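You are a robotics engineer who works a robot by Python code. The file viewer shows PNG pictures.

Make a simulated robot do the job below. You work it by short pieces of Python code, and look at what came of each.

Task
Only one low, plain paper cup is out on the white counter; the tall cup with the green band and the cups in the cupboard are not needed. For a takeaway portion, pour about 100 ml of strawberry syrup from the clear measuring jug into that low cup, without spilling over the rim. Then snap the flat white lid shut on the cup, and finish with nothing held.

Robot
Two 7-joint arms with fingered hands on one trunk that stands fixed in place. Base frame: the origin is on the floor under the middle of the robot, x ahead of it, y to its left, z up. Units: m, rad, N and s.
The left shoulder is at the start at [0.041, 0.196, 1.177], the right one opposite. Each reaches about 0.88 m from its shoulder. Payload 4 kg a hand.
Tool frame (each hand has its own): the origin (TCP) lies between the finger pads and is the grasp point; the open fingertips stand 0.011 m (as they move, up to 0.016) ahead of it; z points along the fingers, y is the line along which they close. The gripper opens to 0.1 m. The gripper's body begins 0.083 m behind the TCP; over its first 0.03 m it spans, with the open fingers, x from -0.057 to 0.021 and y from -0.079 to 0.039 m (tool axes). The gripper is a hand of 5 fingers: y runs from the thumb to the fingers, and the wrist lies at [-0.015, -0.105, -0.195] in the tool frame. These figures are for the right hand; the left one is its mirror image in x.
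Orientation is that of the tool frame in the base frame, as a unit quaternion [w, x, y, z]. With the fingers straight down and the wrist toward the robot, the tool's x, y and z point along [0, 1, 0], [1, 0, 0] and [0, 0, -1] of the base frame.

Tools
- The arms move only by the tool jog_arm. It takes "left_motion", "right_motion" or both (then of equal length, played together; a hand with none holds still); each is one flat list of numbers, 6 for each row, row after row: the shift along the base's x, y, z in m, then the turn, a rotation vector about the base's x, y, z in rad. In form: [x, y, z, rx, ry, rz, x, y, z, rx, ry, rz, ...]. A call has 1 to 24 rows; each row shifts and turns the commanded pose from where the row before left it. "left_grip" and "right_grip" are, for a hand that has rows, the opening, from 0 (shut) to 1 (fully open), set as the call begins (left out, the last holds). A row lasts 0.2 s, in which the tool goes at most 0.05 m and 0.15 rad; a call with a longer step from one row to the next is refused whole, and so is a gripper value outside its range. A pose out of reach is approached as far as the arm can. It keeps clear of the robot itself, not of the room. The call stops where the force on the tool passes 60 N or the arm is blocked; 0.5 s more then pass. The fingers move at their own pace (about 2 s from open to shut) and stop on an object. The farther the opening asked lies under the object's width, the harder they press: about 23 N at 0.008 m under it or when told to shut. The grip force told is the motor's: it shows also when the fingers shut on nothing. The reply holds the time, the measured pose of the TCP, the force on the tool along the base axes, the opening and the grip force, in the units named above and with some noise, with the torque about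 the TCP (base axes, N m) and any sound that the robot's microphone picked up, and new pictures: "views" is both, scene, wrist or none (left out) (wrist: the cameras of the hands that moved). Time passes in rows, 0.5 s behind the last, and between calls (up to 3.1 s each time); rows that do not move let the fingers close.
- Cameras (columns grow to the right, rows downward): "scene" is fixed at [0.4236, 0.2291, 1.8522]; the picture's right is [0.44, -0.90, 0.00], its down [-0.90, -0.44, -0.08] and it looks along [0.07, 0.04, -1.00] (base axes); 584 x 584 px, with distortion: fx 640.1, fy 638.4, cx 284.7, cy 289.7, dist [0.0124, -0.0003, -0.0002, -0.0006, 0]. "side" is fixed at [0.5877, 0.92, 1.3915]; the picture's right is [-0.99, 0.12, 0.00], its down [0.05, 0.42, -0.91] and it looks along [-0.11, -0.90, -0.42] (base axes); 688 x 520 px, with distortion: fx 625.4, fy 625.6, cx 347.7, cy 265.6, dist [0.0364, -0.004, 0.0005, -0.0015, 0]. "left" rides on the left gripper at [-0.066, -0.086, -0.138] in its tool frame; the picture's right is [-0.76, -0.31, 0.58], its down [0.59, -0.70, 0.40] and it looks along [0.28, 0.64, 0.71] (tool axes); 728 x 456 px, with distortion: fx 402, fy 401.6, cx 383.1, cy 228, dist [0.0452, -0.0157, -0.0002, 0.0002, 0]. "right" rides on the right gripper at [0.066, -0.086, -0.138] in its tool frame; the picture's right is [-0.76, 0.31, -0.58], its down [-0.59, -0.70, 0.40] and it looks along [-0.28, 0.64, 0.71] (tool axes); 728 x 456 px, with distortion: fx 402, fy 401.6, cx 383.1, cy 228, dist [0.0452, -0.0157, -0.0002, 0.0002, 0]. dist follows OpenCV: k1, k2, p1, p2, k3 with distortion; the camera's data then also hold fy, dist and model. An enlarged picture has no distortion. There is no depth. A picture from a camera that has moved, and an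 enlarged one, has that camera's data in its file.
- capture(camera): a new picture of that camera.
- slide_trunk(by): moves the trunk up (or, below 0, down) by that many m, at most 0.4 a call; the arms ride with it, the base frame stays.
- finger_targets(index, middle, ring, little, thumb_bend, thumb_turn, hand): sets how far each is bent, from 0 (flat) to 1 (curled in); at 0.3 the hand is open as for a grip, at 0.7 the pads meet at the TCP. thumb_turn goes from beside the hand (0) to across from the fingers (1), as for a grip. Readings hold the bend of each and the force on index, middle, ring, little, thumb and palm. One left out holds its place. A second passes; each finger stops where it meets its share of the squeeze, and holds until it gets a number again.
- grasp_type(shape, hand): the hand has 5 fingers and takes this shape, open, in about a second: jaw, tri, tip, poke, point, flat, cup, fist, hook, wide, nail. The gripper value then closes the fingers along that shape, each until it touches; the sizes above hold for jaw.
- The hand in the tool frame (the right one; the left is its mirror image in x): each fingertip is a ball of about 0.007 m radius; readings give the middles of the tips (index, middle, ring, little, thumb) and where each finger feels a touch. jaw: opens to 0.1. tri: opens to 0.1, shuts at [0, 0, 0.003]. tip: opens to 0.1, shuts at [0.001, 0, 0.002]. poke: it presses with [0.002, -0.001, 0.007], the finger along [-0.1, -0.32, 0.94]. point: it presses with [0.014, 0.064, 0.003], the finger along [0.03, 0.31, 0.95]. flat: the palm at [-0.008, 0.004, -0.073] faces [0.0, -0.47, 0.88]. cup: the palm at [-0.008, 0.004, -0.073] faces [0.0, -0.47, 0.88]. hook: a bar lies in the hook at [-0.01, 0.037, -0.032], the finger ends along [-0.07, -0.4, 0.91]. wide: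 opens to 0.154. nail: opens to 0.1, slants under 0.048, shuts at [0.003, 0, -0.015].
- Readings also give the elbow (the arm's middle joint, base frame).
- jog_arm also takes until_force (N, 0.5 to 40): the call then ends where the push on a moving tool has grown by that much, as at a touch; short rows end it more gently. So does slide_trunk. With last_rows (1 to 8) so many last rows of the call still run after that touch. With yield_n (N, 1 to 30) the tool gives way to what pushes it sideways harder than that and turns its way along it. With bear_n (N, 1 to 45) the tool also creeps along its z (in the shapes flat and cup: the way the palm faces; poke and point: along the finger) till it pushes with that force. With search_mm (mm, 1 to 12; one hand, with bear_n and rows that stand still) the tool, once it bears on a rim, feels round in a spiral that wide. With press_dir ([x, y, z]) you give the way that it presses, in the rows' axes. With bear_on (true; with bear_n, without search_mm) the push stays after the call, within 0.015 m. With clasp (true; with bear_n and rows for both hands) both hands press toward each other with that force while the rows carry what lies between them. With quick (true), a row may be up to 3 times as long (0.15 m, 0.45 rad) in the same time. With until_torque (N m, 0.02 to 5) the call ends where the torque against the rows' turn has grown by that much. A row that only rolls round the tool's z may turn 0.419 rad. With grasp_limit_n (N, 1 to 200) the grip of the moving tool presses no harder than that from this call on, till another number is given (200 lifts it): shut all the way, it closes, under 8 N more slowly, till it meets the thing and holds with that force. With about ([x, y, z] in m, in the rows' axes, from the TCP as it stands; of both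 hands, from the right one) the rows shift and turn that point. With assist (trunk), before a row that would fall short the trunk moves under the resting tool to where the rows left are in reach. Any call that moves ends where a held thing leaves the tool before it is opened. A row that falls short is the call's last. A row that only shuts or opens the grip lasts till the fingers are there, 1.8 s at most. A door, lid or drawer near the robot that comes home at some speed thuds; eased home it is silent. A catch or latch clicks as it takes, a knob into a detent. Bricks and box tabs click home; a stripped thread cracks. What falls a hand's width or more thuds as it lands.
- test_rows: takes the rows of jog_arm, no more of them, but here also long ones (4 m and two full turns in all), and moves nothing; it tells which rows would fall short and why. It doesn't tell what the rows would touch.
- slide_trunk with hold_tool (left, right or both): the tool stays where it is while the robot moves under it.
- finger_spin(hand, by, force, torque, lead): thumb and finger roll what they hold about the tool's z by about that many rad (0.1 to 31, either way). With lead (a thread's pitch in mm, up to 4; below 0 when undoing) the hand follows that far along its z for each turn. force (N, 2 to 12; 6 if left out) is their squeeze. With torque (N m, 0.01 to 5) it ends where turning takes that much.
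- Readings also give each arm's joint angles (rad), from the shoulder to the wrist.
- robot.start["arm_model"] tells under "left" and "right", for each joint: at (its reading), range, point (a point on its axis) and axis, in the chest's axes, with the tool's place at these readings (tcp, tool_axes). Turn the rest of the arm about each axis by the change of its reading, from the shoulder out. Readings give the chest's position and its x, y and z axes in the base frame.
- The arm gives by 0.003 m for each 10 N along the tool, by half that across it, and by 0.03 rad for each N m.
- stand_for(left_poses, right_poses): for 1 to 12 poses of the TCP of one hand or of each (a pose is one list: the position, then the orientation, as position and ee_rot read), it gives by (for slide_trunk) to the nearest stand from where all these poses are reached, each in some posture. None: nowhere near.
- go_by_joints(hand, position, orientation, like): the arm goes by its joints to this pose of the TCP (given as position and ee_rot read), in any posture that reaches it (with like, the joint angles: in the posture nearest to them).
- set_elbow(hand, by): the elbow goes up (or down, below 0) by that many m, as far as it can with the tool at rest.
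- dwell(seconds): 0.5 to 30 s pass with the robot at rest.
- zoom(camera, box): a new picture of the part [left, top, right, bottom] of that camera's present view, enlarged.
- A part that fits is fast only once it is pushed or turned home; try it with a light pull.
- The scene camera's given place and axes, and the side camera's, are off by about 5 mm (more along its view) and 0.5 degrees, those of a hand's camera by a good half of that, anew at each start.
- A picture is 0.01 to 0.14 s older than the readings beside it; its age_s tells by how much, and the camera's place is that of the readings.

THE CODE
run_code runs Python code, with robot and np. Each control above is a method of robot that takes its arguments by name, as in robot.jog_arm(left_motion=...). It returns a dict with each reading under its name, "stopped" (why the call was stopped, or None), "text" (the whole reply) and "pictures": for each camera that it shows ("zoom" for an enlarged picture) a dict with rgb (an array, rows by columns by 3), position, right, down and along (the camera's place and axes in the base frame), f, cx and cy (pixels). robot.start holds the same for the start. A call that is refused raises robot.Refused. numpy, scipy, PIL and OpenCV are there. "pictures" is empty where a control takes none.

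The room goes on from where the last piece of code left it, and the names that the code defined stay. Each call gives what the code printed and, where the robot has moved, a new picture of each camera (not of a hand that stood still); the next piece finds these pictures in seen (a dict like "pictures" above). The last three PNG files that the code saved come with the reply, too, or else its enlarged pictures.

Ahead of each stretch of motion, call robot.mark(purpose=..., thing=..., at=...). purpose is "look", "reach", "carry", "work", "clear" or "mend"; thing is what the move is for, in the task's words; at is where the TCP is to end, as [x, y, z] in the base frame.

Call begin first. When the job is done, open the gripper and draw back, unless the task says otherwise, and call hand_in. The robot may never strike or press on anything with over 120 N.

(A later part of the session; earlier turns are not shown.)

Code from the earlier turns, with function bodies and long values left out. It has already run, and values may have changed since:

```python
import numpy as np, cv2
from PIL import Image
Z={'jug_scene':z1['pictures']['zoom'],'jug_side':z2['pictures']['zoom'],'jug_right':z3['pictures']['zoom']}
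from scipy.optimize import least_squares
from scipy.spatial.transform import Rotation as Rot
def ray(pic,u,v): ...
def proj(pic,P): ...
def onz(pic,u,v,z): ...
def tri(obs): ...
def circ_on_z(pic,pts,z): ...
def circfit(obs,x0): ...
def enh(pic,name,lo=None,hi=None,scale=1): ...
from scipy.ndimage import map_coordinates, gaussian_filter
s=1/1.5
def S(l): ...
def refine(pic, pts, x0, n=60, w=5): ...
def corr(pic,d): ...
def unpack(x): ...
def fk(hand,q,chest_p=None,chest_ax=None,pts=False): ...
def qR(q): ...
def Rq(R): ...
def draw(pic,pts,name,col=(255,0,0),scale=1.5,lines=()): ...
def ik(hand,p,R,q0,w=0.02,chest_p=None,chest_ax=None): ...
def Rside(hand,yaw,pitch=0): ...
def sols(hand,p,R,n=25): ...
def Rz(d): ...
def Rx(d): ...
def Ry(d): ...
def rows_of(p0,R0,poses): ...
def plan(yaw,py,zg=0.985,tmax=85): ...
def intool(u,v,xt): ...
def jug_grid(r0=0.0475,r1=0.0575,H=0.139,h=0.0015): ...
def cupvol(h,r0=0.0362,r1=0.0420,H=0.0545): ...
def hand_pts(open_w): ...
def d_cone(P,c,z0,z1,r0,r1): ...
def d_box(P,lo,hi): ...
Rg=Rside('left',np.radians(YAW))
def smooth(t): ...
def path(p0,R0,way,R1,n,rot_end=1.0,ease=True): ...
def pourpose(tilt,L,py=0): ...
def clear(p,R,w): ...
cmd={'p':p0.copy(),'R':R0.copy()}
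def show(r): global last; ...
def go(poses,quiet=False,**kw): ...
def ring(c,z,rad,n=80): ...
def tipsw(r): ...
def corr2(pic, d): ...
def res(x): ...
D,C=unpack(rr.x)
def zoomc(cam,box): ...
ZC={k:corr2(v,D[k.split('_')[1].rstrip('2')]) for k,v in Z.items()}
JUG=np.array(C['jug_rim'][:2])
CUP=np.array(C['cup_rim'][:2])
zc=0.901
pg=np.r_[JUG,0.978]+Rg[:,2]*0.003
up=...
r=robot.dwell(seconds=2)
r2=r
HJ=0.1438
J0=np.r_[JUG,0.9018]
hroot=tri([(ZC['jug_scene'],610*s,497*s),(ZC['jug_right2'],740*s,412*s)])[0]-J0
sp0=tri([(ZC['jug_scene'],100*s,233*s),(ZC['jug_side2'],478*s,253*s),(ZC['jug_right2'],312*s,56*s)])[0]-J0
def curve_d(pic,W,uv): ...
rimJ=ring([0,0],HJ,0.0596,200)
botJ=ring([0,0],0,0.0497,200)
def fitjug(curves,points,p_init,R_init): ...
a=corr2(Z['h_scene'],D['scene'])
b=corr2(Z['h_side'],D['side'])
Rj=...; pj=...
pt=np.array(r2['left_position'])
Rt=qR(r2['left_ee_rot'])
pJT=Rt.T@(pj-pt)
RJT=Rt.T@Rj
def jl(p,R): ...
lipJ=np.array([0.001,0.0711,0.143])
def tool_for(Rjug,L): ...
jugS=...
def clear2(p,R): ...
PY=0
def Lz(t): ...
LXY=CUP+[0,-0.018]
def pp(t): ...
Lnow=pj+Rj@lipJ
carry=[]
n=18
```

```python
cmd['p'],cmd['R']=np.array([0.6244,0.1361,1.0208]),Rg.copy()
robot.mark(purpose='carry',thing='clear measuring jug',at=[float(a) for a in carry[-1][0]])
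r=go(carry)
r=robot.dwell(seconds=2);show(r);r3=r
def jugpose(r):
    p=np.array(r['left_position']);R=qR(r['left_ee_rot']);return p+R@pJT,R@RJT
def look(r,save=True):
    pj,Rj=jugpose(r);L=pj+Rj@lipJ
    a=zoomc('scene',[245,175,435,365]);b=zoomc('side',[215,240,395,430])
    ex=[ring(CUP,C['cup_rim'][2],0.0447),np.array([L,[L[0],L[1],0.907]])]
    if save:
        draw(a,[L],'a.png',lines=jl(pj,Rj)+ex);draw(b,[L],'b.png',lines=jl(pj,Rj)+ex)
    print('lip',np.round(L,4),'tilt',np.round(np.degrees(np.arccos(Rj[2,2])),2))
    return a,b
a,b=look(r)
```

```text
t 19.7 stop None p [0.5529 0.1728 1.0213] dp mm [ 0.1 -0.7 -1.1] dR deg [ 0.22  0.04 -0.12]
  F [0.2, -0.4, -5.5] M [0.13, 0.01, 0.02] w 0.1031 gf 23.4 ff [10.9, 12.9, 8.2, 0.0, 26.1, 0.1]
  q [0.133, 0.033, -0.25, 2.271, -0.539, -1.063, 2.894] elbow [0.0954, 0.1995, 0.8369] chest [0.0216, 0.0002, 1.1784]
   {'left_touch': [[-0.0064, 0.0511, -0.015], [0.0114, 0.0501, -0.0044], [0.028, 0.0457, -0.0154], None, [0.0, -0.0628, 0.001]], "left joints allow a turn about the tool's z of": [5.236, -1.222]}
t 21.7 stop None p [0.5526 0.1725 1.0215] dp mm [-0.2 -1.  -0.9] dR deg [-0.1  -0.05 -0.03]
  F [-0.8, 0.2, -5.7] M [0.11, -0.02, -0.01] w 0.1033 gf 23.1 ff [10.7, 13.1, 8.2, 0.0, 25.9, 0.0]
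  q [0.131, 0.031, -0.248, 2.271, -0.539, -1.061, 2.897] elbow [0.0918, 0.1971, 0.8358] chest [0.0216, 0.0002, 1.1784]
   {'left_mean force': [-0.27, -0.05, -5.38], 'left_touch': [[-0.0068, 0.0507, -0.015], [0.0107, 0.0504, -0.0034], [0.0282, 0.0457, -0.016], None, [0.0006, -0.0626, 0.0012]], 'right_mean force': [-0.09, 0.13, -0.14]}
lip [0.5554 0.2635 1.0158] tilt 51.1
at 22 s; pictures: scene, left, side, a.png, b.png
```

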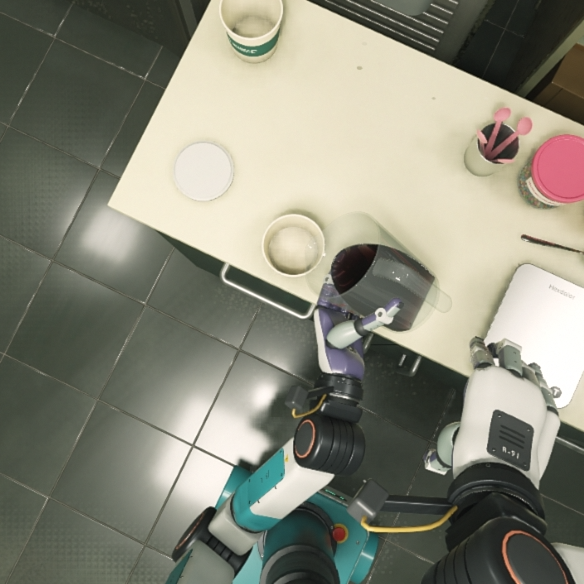

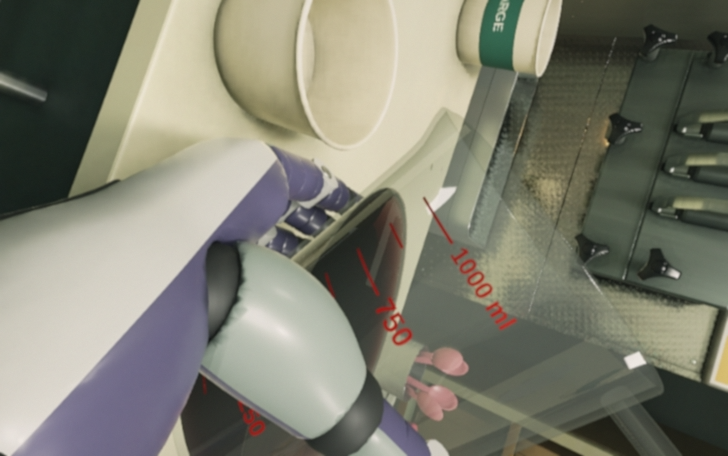

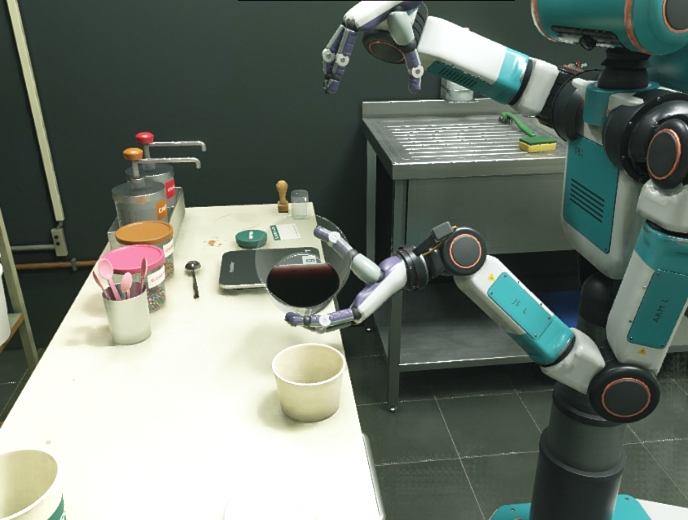

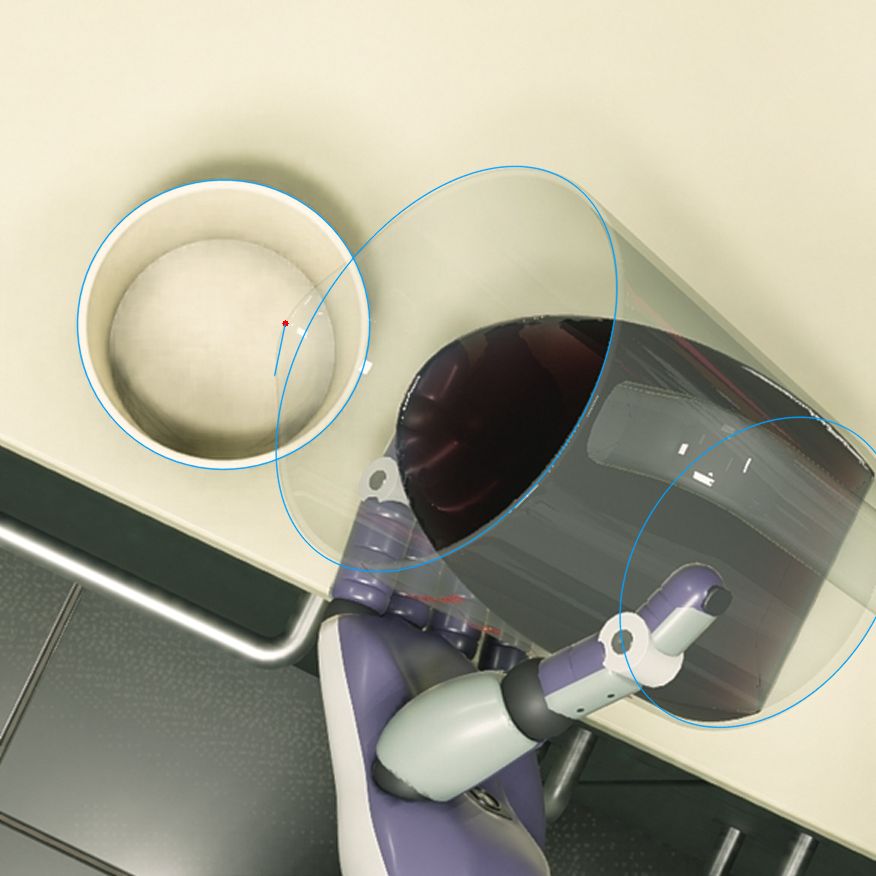

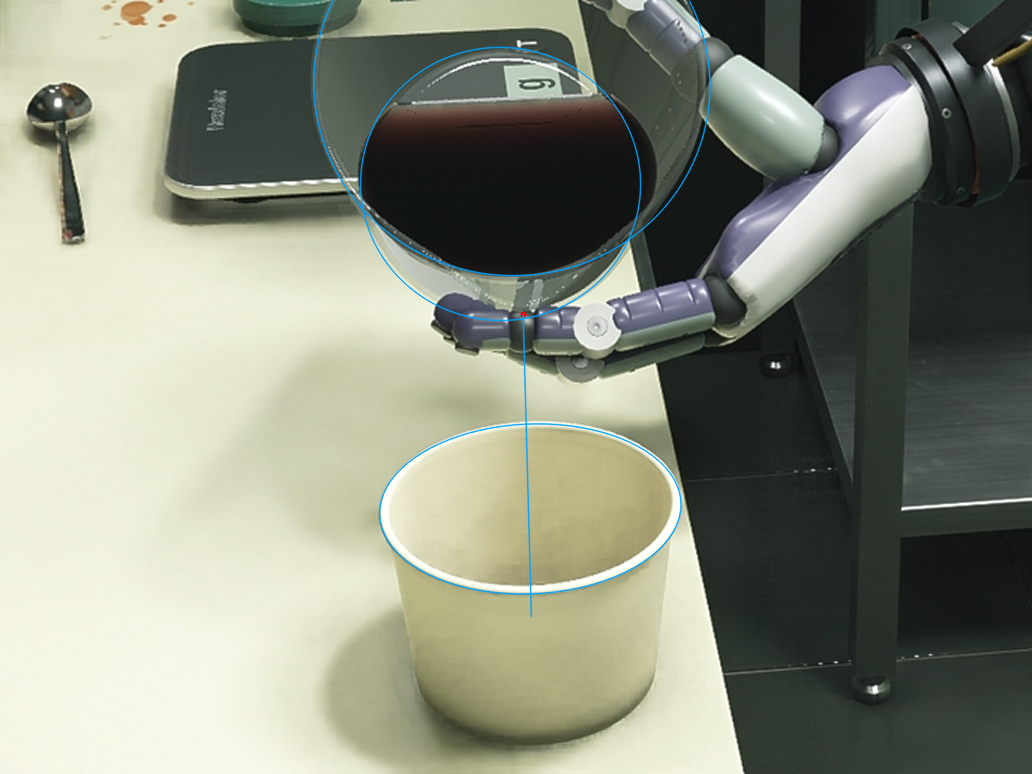

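```python
ZB=C['cup_in'][2];RB=C['cup_in'][3];ZR=C['cup_rim'][2]
# inner top radius from the scene picture
print('inner top',circ_on_z(ZC['cup_scene'],[(110,295),(283,124),(455,295),(283,464)],ZR-0.001))
RT=0.0418
def wall_h(pic,u,v):
    o,d=ray(pic,u,v)
    f=lambda t:np.linalg.norm((o+d*t)[:2]-CUP)-(RB+(RT-RB)*((o+d*t)[2]-ZB)/(ZR-ZB))
    t0=((CUP-o[:2])@d[:2])/(d[:2]@d[:2])
    from scipy.optimize import brentq
    if f(t0)>0: return None
    t=brentq(f,t0,t0+0.2);return (o+d*t)[2]-ZB
def vol(h):
    r=RB+(RT-RB)*h/(ZR-ZB);return np.pi*h*(RB*RB+RB*r+r*r)/3*1e6
print('bottom edge h',wall_h(ZC['cup_side'],335,263.5))
def level(save=None):
    b=zoomc('side',[255,335,365,420]);g=b['rgb'].astype(float)[:,:,1]
    g=gaussian_filter(g,0.8)
    m=np.zeros(g.shape,np.uint8);cv2.fillPoly(m,[np.round(proj(b,ring(CUP,ZR,RT-0.001))).astype(np.int32)],1)
    hs=[];pts=[]
    for u in range(0,g.shape[1],6):
        vs=np.nonzero(m[:,u])[0]
        if len(vs)<40: continue
        col=g[vs,u];i=len(vs)-6
        if col[i]>80: continue
        while i>0 and col[i]<95: i-=1
        if i<8: continue
        v=vs[i]+(col[i]-95)/max(col[i]-col[i+1],1e-3);h=wall_h(b,u,v)
        if h is not None: hs.append(h);pts.append((u,v))
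    h=float(np.median(hs)) if len(hs)>3 else 0.0
    if save:
        im=b['rgb'].copy()
        for u,v in pts: cv2.circle(im,(int(u),int(round(v))),1,(0,255,0),-1)
        Image.fromarray(im).save(save)
    return h,vol(h),len(hs)
def cup_dark():
    a=zoomc('scene',[245,195,345,295]);g=a['rgb'].astype(float)[:,:,1]
    m=np.zeros(g.shape,np.uint8);cv2.fillPoly(m,[np.round(proj(a,ring(CUP+[0.003,0.008],ZB,0.022))).astype(np.int32)],1)
    return float(g[m>0].mean())
print(level('c.png'),cup_dark(),[(h,round(vol(h/1000),1)) for h in(20,21,22,23,24)])
LXY=CUP+[0,-0.015]
print([clear2(*pp(t)).tolist() for t in(55,58,62,66,70)])
print(robot.test_rows(left_motion=rows_of(cmd['p'],cmd['R'],[pp(t) for t in(55,58,61,64,67,70,73,76,79)]))['text'])
```

```text
inner top (array([0.55568334, 0.28231475, 0.04157561]), np.float64(0.00010403581472096647))
bottom edge h -0.0002653291256671242
(0.0, np.float64(0.0), 0) 223.03784740203693 [(20, np.float64(87.8)), (21, np.float64(92.4)), (22, np.float64(97.1)), (23, np.float64(101.8)), (24, np.float64(106.5))]
[[0.013, 0.037, 0.036, 0.043], [0.014, 0.036, 0.033, 0.043], [0.016, 0.039, 0.033, 0.049], [0.018, 0.043, 0.034, 0.057], [0.021, 0.048, 0.033, 0.065]]
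every row is in reach
left fingertips at the last pose, as now bent (base frame): [[0.57, 0.205, 0.984], [0.575, 0.187, 0.989], [0.572, 0.171, 0.986], [0.554, 0.156, 0.979], [0.529, 0.176, 1.101]]
at 22 s; pictures: scene, side, c.png
```

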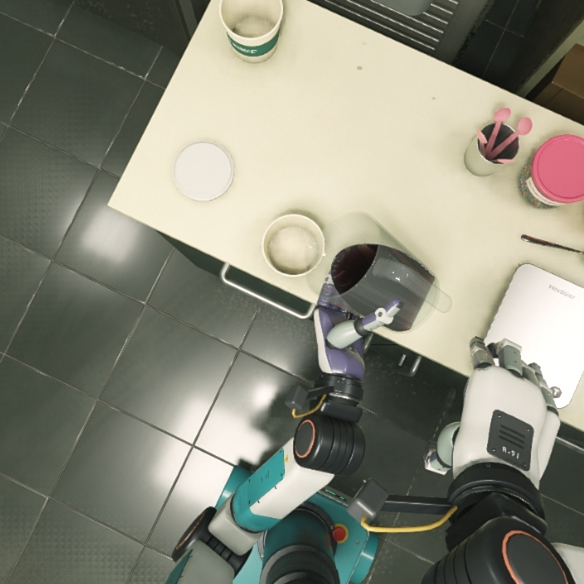

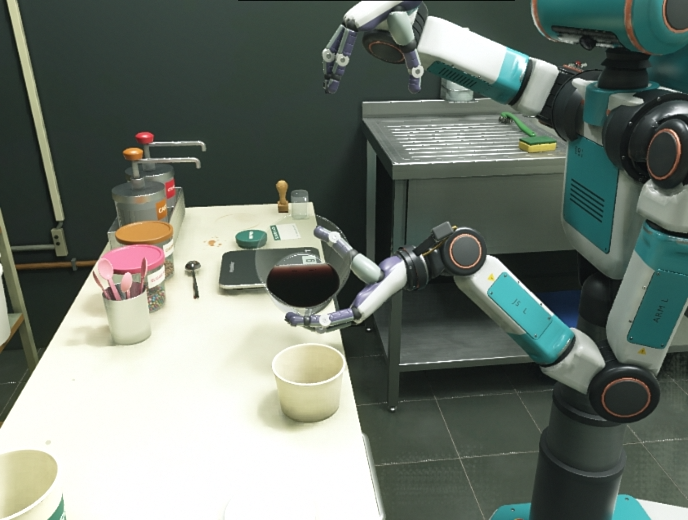

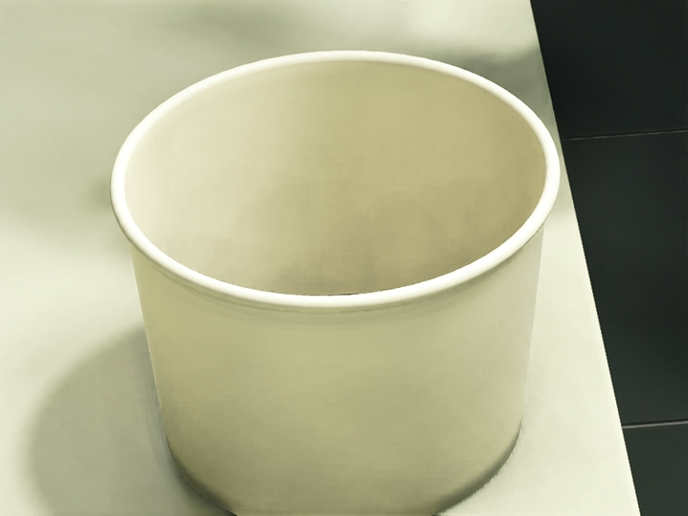

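```python
RT=0.0416
robot.mark(purpose='work',thing='pour strawberry syrup from the measuring jug into the low cup',at=[float(a) for a in pp(66)[0]])
tilt=51.0;log=[]
def tilt_to(t1,n,**kw):
    global tilt
    poses=[pp(tilt+(t1-tilt)*i/n) for i in range(1,n+1)]
    r=go(poses,quiet=True,**kw);tilt=t1;return r
def rec(r):
    pj,Rj=jugpose(r);h,v,n=level();dk=cup_dark()
    log.append((r['t'],tilt,v));print(r['t'],'cmd',round(tilt,2),'tilt',round(np.degrees(np.arccos(Rj[2,2])),2),'lip',np.round(pj+Rj@lipJ,4),'h',round(h*1000,1),'ml',round(v,1),n,'dark',round(dk),'Fz',r.get('left_mean force',r['left_ft_force'])[2],'q7',r['left_joint angles'][6])
    return v,dk
L0=pj0=None
p_a,R_a=pp(57.5)
first=[(cmd['p']+(p_a-cmd['p'])*e,Rot.from_rotvec(Rot.from_matrix(R_a@cmd['R'].T).as_rotvec()*e).as_matrix()@cmd['R']) for e in(0.12,0.3,0.5,0.7,0.87,1.0)]
r=go(first,quiet=True);tilt=57.5;v,dk=rec(r)
while v<1 and dk>205 and tilt<67 and not r['stopped']:
    r=tilt_to(tilt+1.5,4);v,dk=rec(r)
show(r);a,b=look(r);level('c.png')
```

```text
23.1 cmd 57.5 tilt 57.62 lip [0.555  0.266  1.0022] h 0.0 ml 0.0 0 dark 223 Fz -6.3 q7 2.936
24.3 cmd 59.0 tilt 59.0 lip [0.555  0.2669 0.9997] h 0.0 ml 0.0 0 dark 223 Fz -4.7 q7 2.941
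25.3 cmd 60.5 tilt 60.35 lip [0.5548 0.2662 0.9983] h 0.0 ml 0.0 0 dark 223 Fz -5.6 q7 2.946
26.3 cmd 62.0 tilt 61.75 lip [0.5558 0.2656 0.998 ] h 0.0 ml 0.0 1 dark 223 Fz -5.2 q7 2.967
27.4 cmd 63.5 tilt 63.65 lip [0.5538 0.2663 0.9968] h 4.8 ml 20.3 20 dark 178 Fz -5.8 q7 2.969
t 27.4 stop None p [0.551  0.1788 1.0222] dp mm [-1.8 -1.1 -0.4] dR deg [-0.15  0.1  -0.04]
  F [0.2, 0.4, -5.8] M [0.1, 0.04, -0.02] w 0.1045 gf 23.2 ff [9.8, 14.3, 8.6, 0.0, 26.7, 0.0]
  q [0.134, -0.026, -0.188, 2.293, -0.422, -1.087, 2.969] elbow [0.091, 0.1805, 0.8377] chest [0.0215, 0.0002, 1.1787]
   {'left_touch': [[-0.0081, 0.0524, -0.0151], [0.0113, 0.0505, -0.0045], [0.027, 0.0468, -0.015], None, [-0.0009, -0.0621, 0.001]], "left joints allow a turn about the tool's z of": [5.411, -0.698]}
lip [0.5538 0.2663 0.9968] tilt 63.65
at 28 s; pictures: scene, left, side, a.png, b.png, c.png
```

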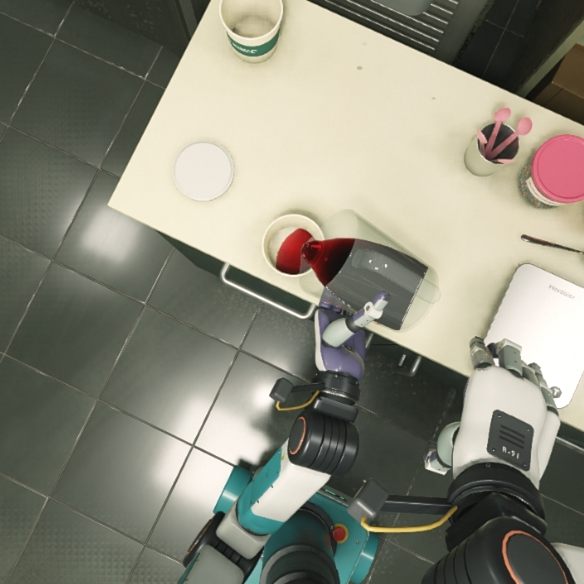

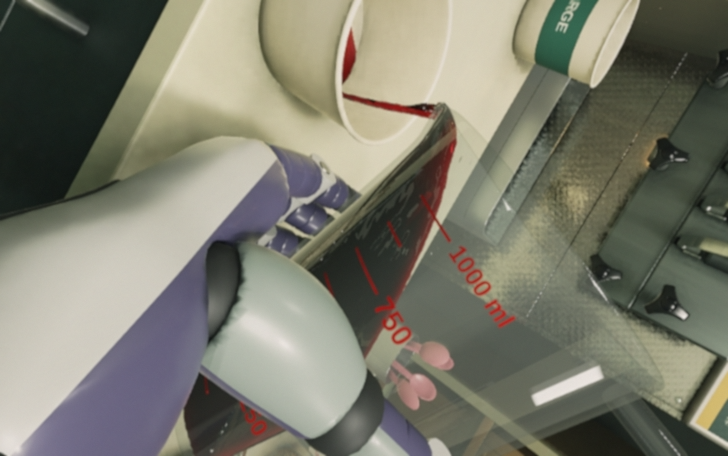

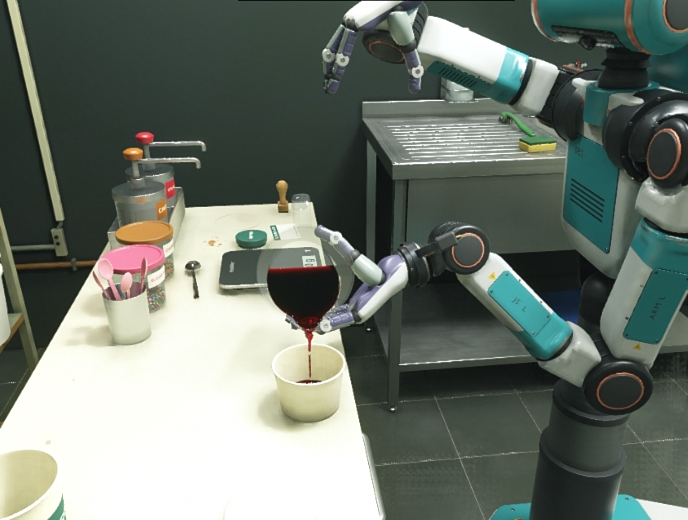

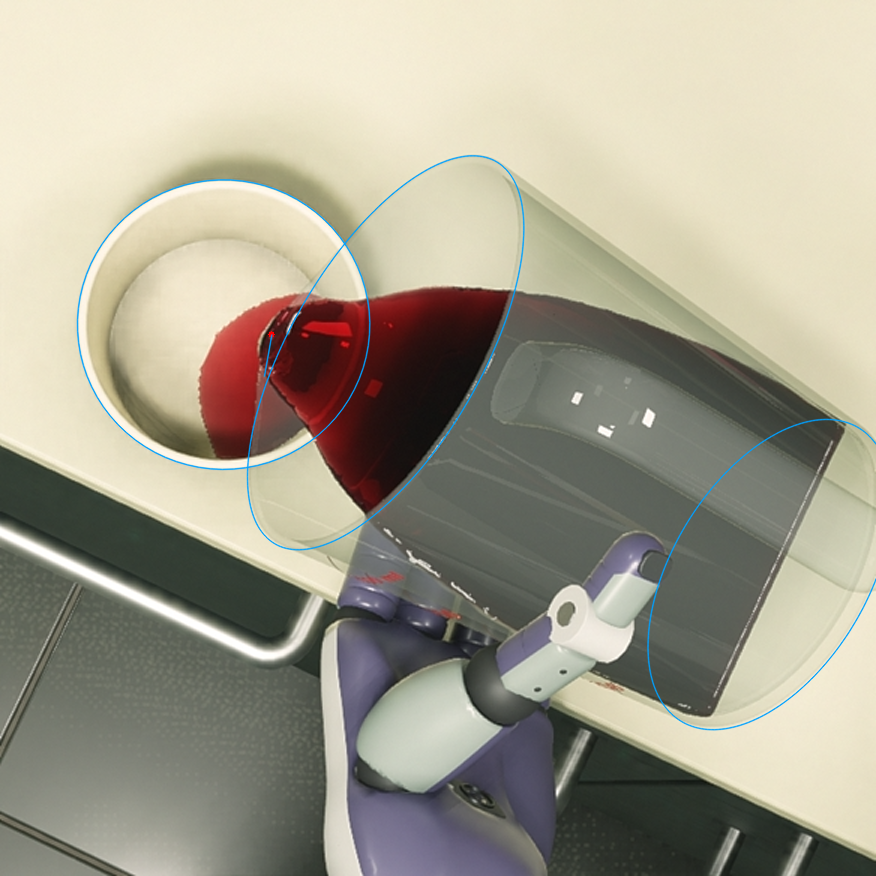

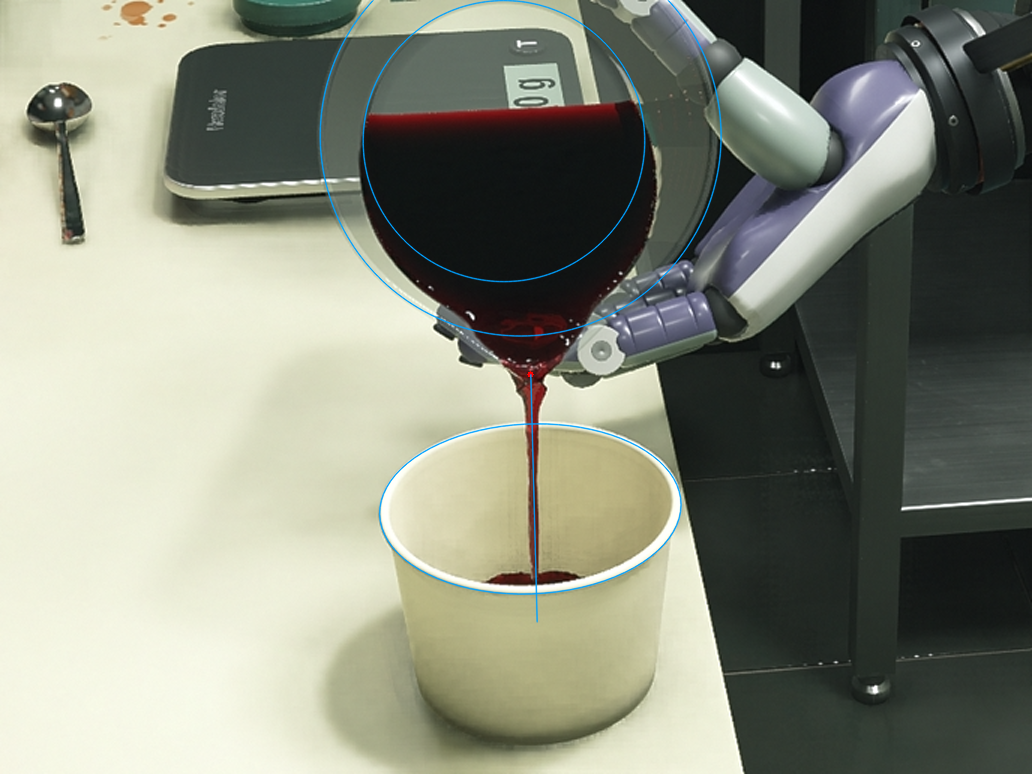

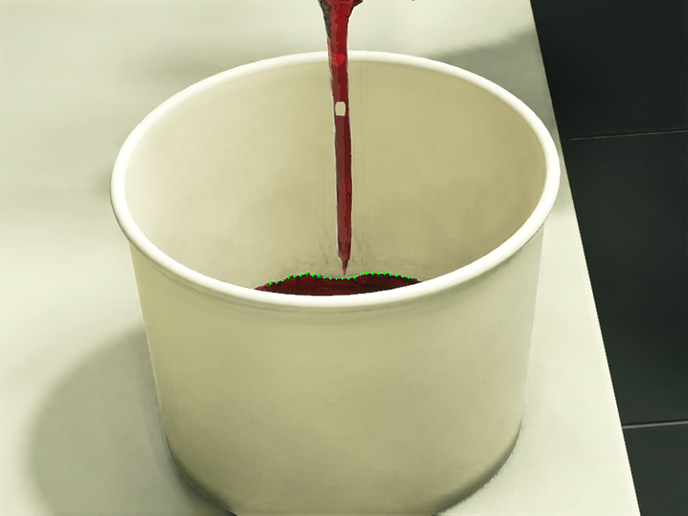

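```python
r=robot.dwell(seconds=0.5);v,dk=rec(r)
for k in range(6):
    if v>50 or r['stopped']: break
    LXY=LXY+[0.0005,0.0013] if k<3 else LXY
    r=tilt_to(min(tilt+0.4,65.0),4);v,dk=rec(r)
show(r);a,b=look(r);level('c.png')
```

```text
31.6 cmd 63.5 tilt 63.65 lip [0.5539 0.2664 0.9969] h 5.5 ml 23.2 25 dark 18 Fz -5.0 q7 2.969
32.7 cmd 63.9 tilt 63.95 lip [0.5549 0.2676 0.9965] h 5.5 ml 23.2 25 dark 18 Fz -4.5 q7 2.971
34.0 cmd 64.3 tilt 64.36 lip [0.5551 0.2693 0.9958] h 5.5 ml 23.2 25 dark 19 Fz -5.8 q7 2.971
34.8 cmd 64.7 tilt 64.7 lip [0.5557 0.2697 0.9962] h 5.5 ml 23.2 25 dark 19 Fz -4.9 q7 2.969
35.8 cmd 65.0 tilt 64.95 lip [0.5562 0.2686 0.9969] h 5.5 ml 23.2 25 dark 19 Fz -4.9 q7 2.972
36.7 cmd 65.0 tilt 64.95 lip [0.5562 0.2686 0.9969] h 5.5 ml 23.2 26 dark 19 Fz -5.02 q7 2.972
37.6 cmd 65.0 tilt 64.95 lip [0.5562 0.2686 0.9969] h 5.5 ml 23.2 25 dark 19 Fz -5.3 q7 2.972
t 37.6 stop None p [0.5534 0.1817 1.0243] dp mm [-0.9 -2.8  0.2] dR deg [ 0.05 -0.01 -0.06]
  F [0.2, 0.1, -5.5] M [0.07, -0.01, -0.02] w 0.1045 gf 23.1 ff [9.8, 14.2, 8.4, 0.0, 26.6, 0.0]
  q [0.141, -0.031, -0.171, 2.292, -0.398, -1.087, 2.972] elbow [0.0962, 0.1812, 0.8365] chest [0.0215, 0.0002, 1.1787]
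   {'left_mean force': [-0.33, -0.06, -5.3], 'left_touch': [[-0.0079, 0.051, -0.0151], [0.0101, 0.0505, -0.0052], [0.0266, 0.0462, -0.0152], None, [-0.0016, -0.0624, 0.0012]], 'right_mean force': [0.05, 0.11, -0.16], "left joints allow a turn about the tool's z of": [5.411, -0.698]}
lip [0.5562 0.2686 0.9969] tilt 64.95
at 38 s; pictures: scene, left, side, a.png, b.png, c.png
```

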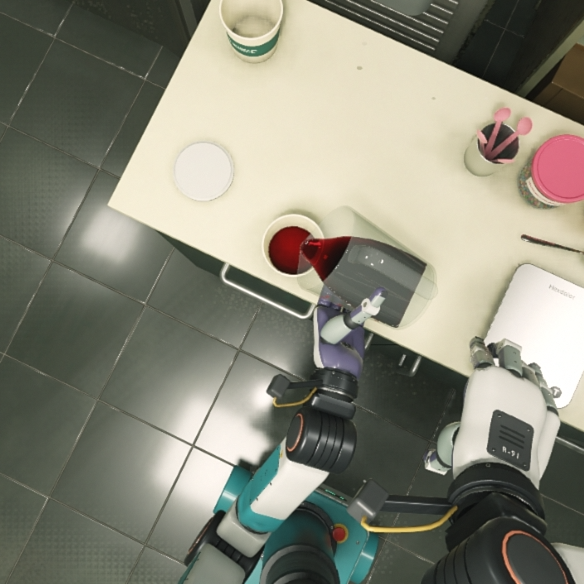

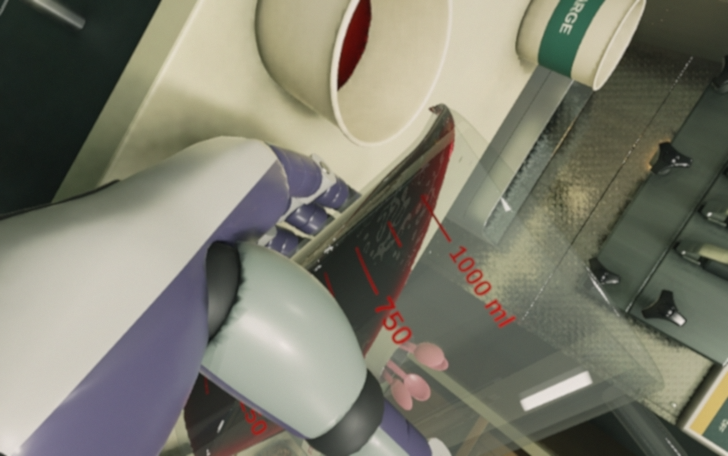

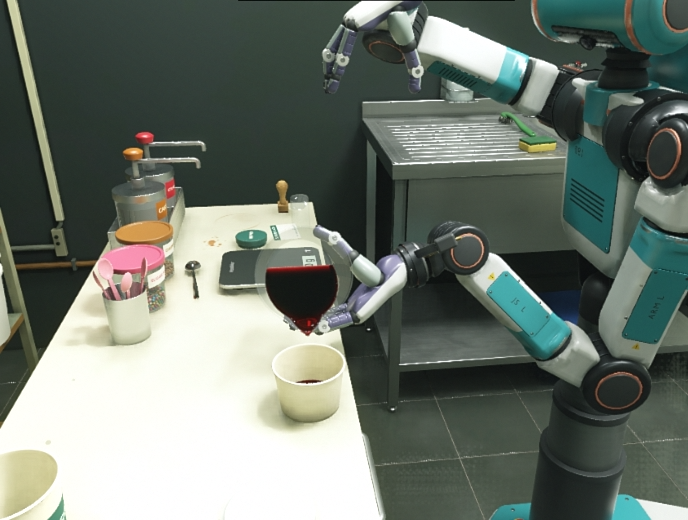

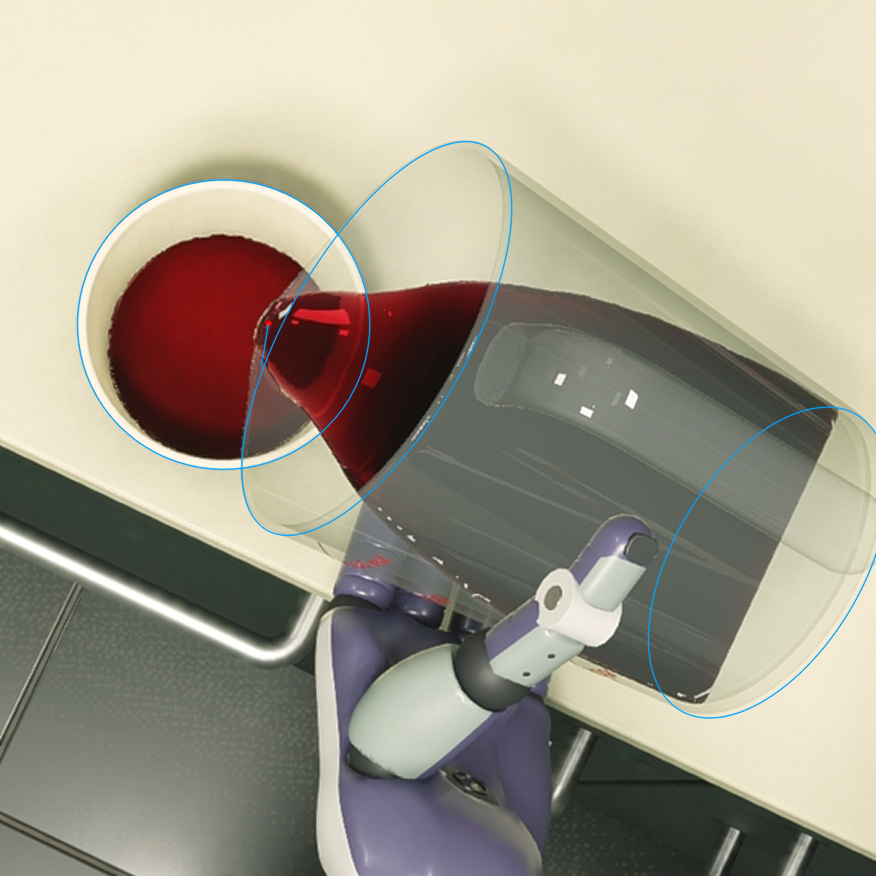

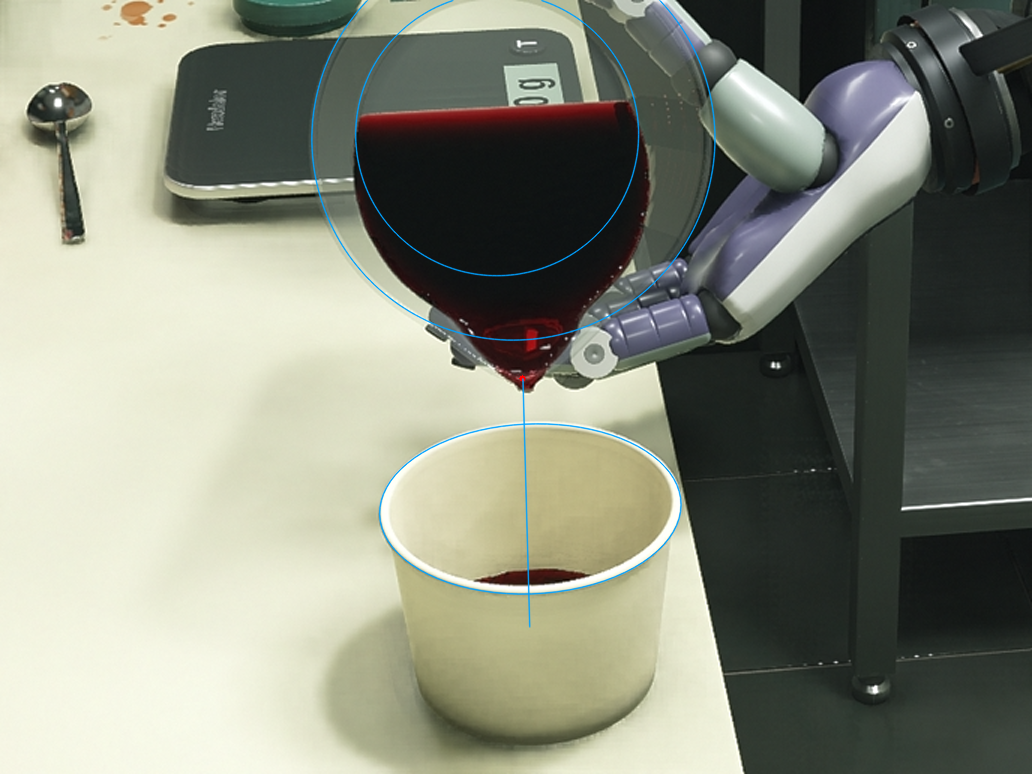

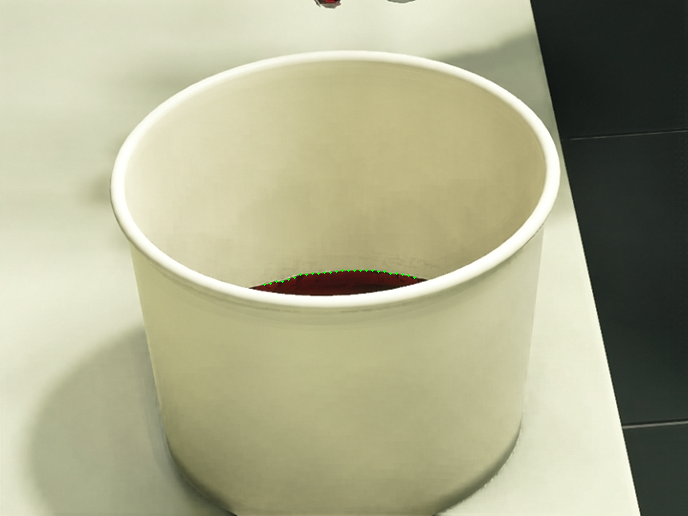

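```python
r=tilt_to(66.2,5);v,dk=rec(r)
for k in range(4):
    r=robot.dwell(seconds=0.6);vp=v;v,dk=rec(r)
    if k>=1 and abs(v-vp)<0.7: break
show(r);a,b=look(r);level('c.png')
```

```text
38.9 cmd 66.2 tilt 66.17 lip [0.5581 0.2688 0.9953] h 5.5 ml 23.2 26 dark 19 Fz -5.0 q7 2.985
39.5 cmd 66.2 tilt 66.22 lip [0.5581 0.2688 0.9952] h 5.5 ml 23.2 26 dark 19 Fz -4.96 q7 2.985
40.1 cmd 66.2 tilt 66.22 lip [0.5581 0.2688 0.9952] h 5.5 ml 23.2 26 dark 19 Fz -4.84 q7 2.985
t 40.1 stop None p [0.5553 0.1825 1.0245] dp mm [ 1.  -2.6 -0.9] dR deg [-0.02  0.08 -0.09]
  F [0.3, 0.1, -5.5] M [0.08, 0.02, 0.05] w 0.1037 gf 23.2 ff [9.8, 13.9, 8.6, 0.1, 25.4, 0.0]
  q [0.148, -0.026, -0.169, 2.297, -0.384, -1.103, 2.985] elbow [0.0986, 0.1846, 0.8358] chest [0.0215, 0.0002, 1.1786]
   {'left_mean force': [0.08, 0.2, -4.84], 'left_touch': [[-0.0071, 0.0524, -0.015], [0.01, 0.0508, -0.0042], [0.0268, 0.0459, -0.015], None, [-0.0017, -0.0621, 0.0017]], 'right_mean force': [-0.42, -0.37, 0.04]}
lip [0.5581 0.2688 0.9952] tilt 66.22
at 40 s; pictures: scene, side, a.png, b.png, c.png
```

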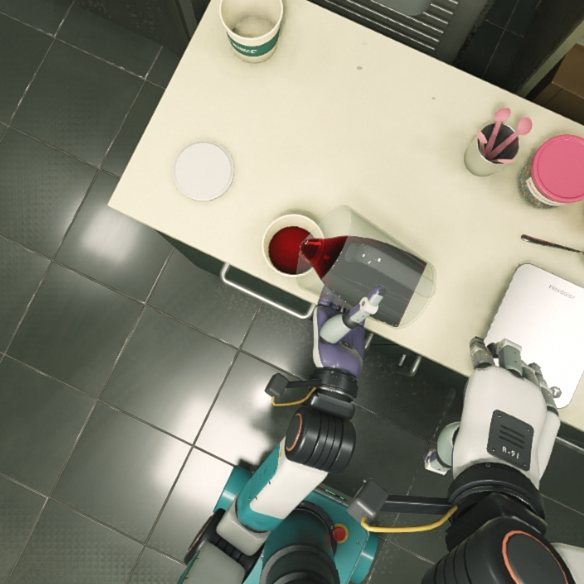

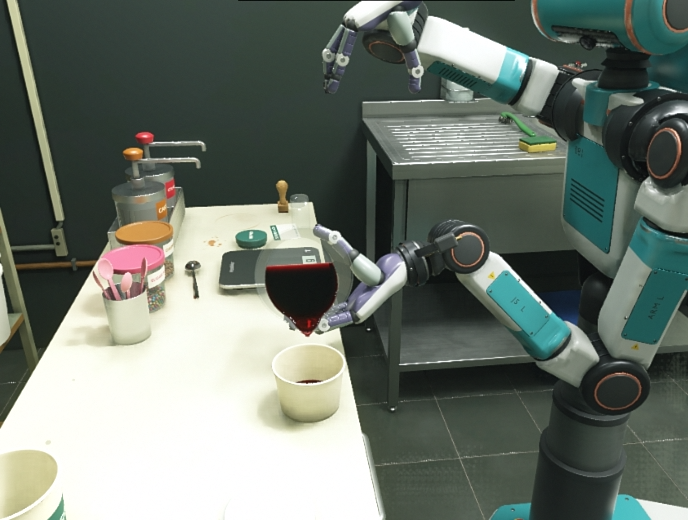

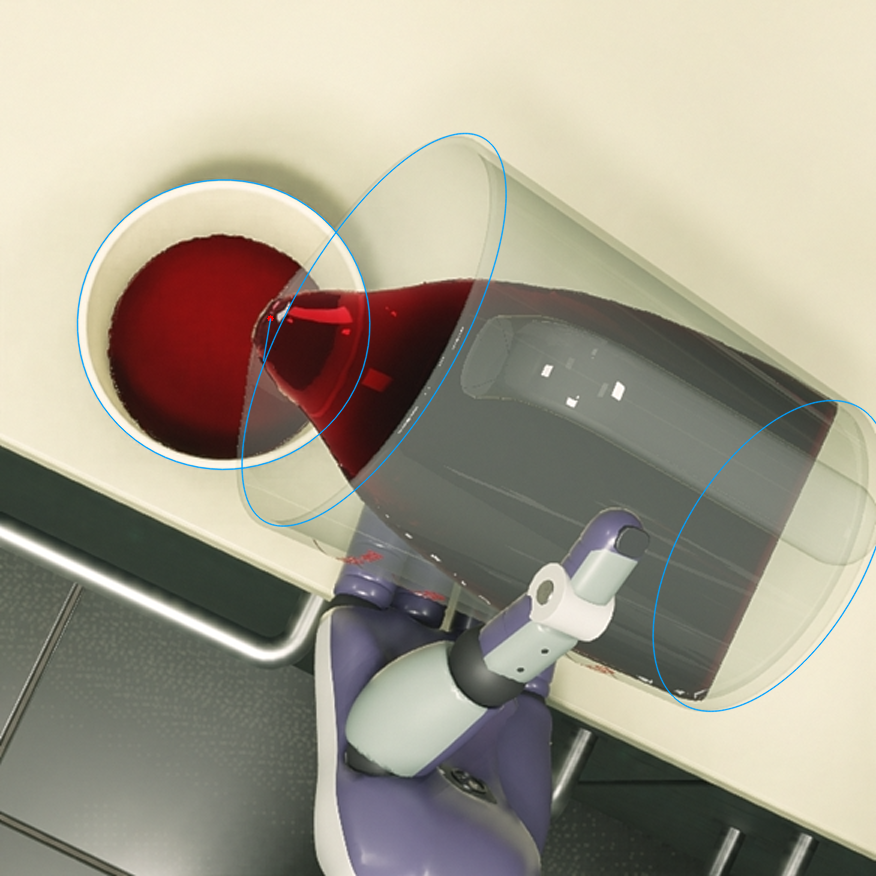

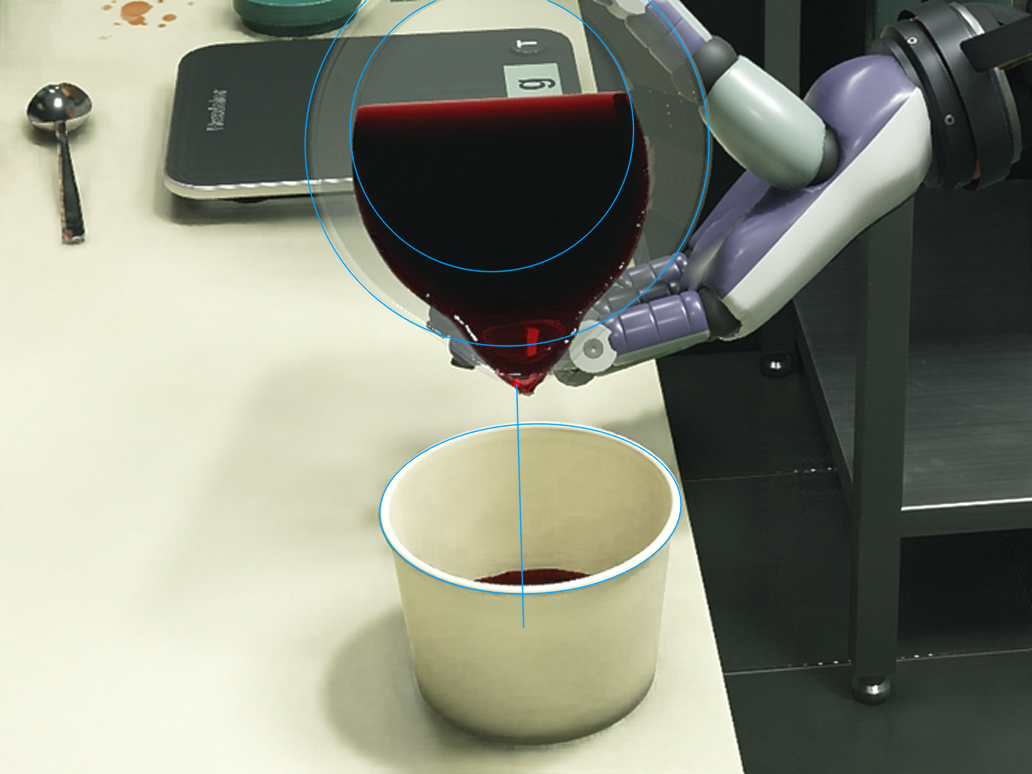

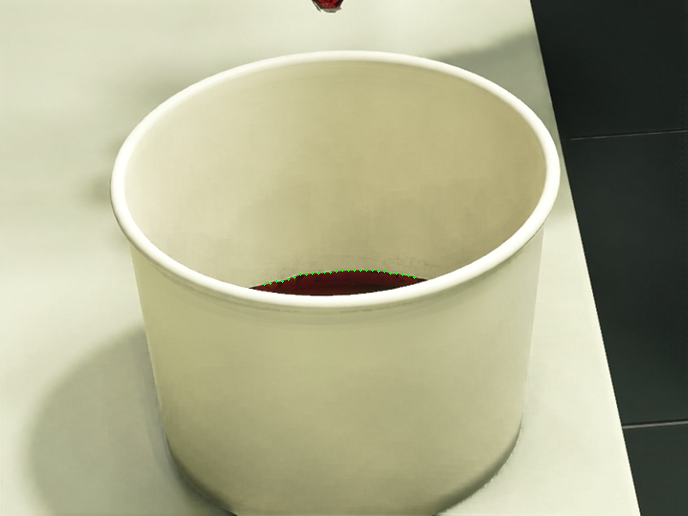

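```python
r=robot.dwell(seconds=3);v,dk=rec(r)
c=robot.zoom(camera='left',box=[300,40,540,300])['pictures']['zoom']
draw(c,[],'a.png');level('c.png')
print(r['text'][:900])
```

```text
43.1 cmd 66.2 tilt 66.17 lip [0.558  0.2688 0.9953] h 5.5 ml 23.1 26 dark 20 Fz -5.13 q7 2.985
t: 43.1
left_position: [0.5553, 0.1825, 1.0245]
left_ee_rot: [0.668, -0.293, 0.498, -0.469]
left_ft_force: [0.6, -0.4, -4.4]
left_mean force: [-0.03, -0.09, -5.13]
left_moment: [0.1, -0.04, 0.0]
left_grip_width: 0.1033
left_grip_force: 22.9
left_shape: wide
left_bend: [0.28, 0.32, 0.33, 0.36, 0.13, 0.97]
left_finger forces: [9.4, 14.0, 9.2, 0.0, 25.6, 0.0]
left_fingertips: [[-0.0053, 0.0608, -0.0032], [0.0109, 0.0536, 0.0039], [0.0273, 0.0545, 0.001], [0.0426, 0.0503, -0.019], [-0.0008, -0.0674, 0.0004]]
left_touch: [[-0.0085, 0.052, -0.0145], [0.0101, 0.0515, -0.0041], [0.0273, 0.0465, -0.0154], -, [-0.0011, -0.0617, 0.0019]]
left_joint angles: [0.148, -0.026, -0.169, 2.297, -0.384, -1.103, 2.985]
left_elbow: [0.0986, 0.1846, 0.8358]
right_position: [0.4475, 0.065, 1.2518]
right_ee_rot: [0.0, 0.707, 0.707, 0.0]
right_ft_force: [-0.2, -0.3, -0.6]
right_mean force: [-0.02, -0.17, 0.01]
ri
at 43 s; pictures: scene, side, a.png, c.png
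```

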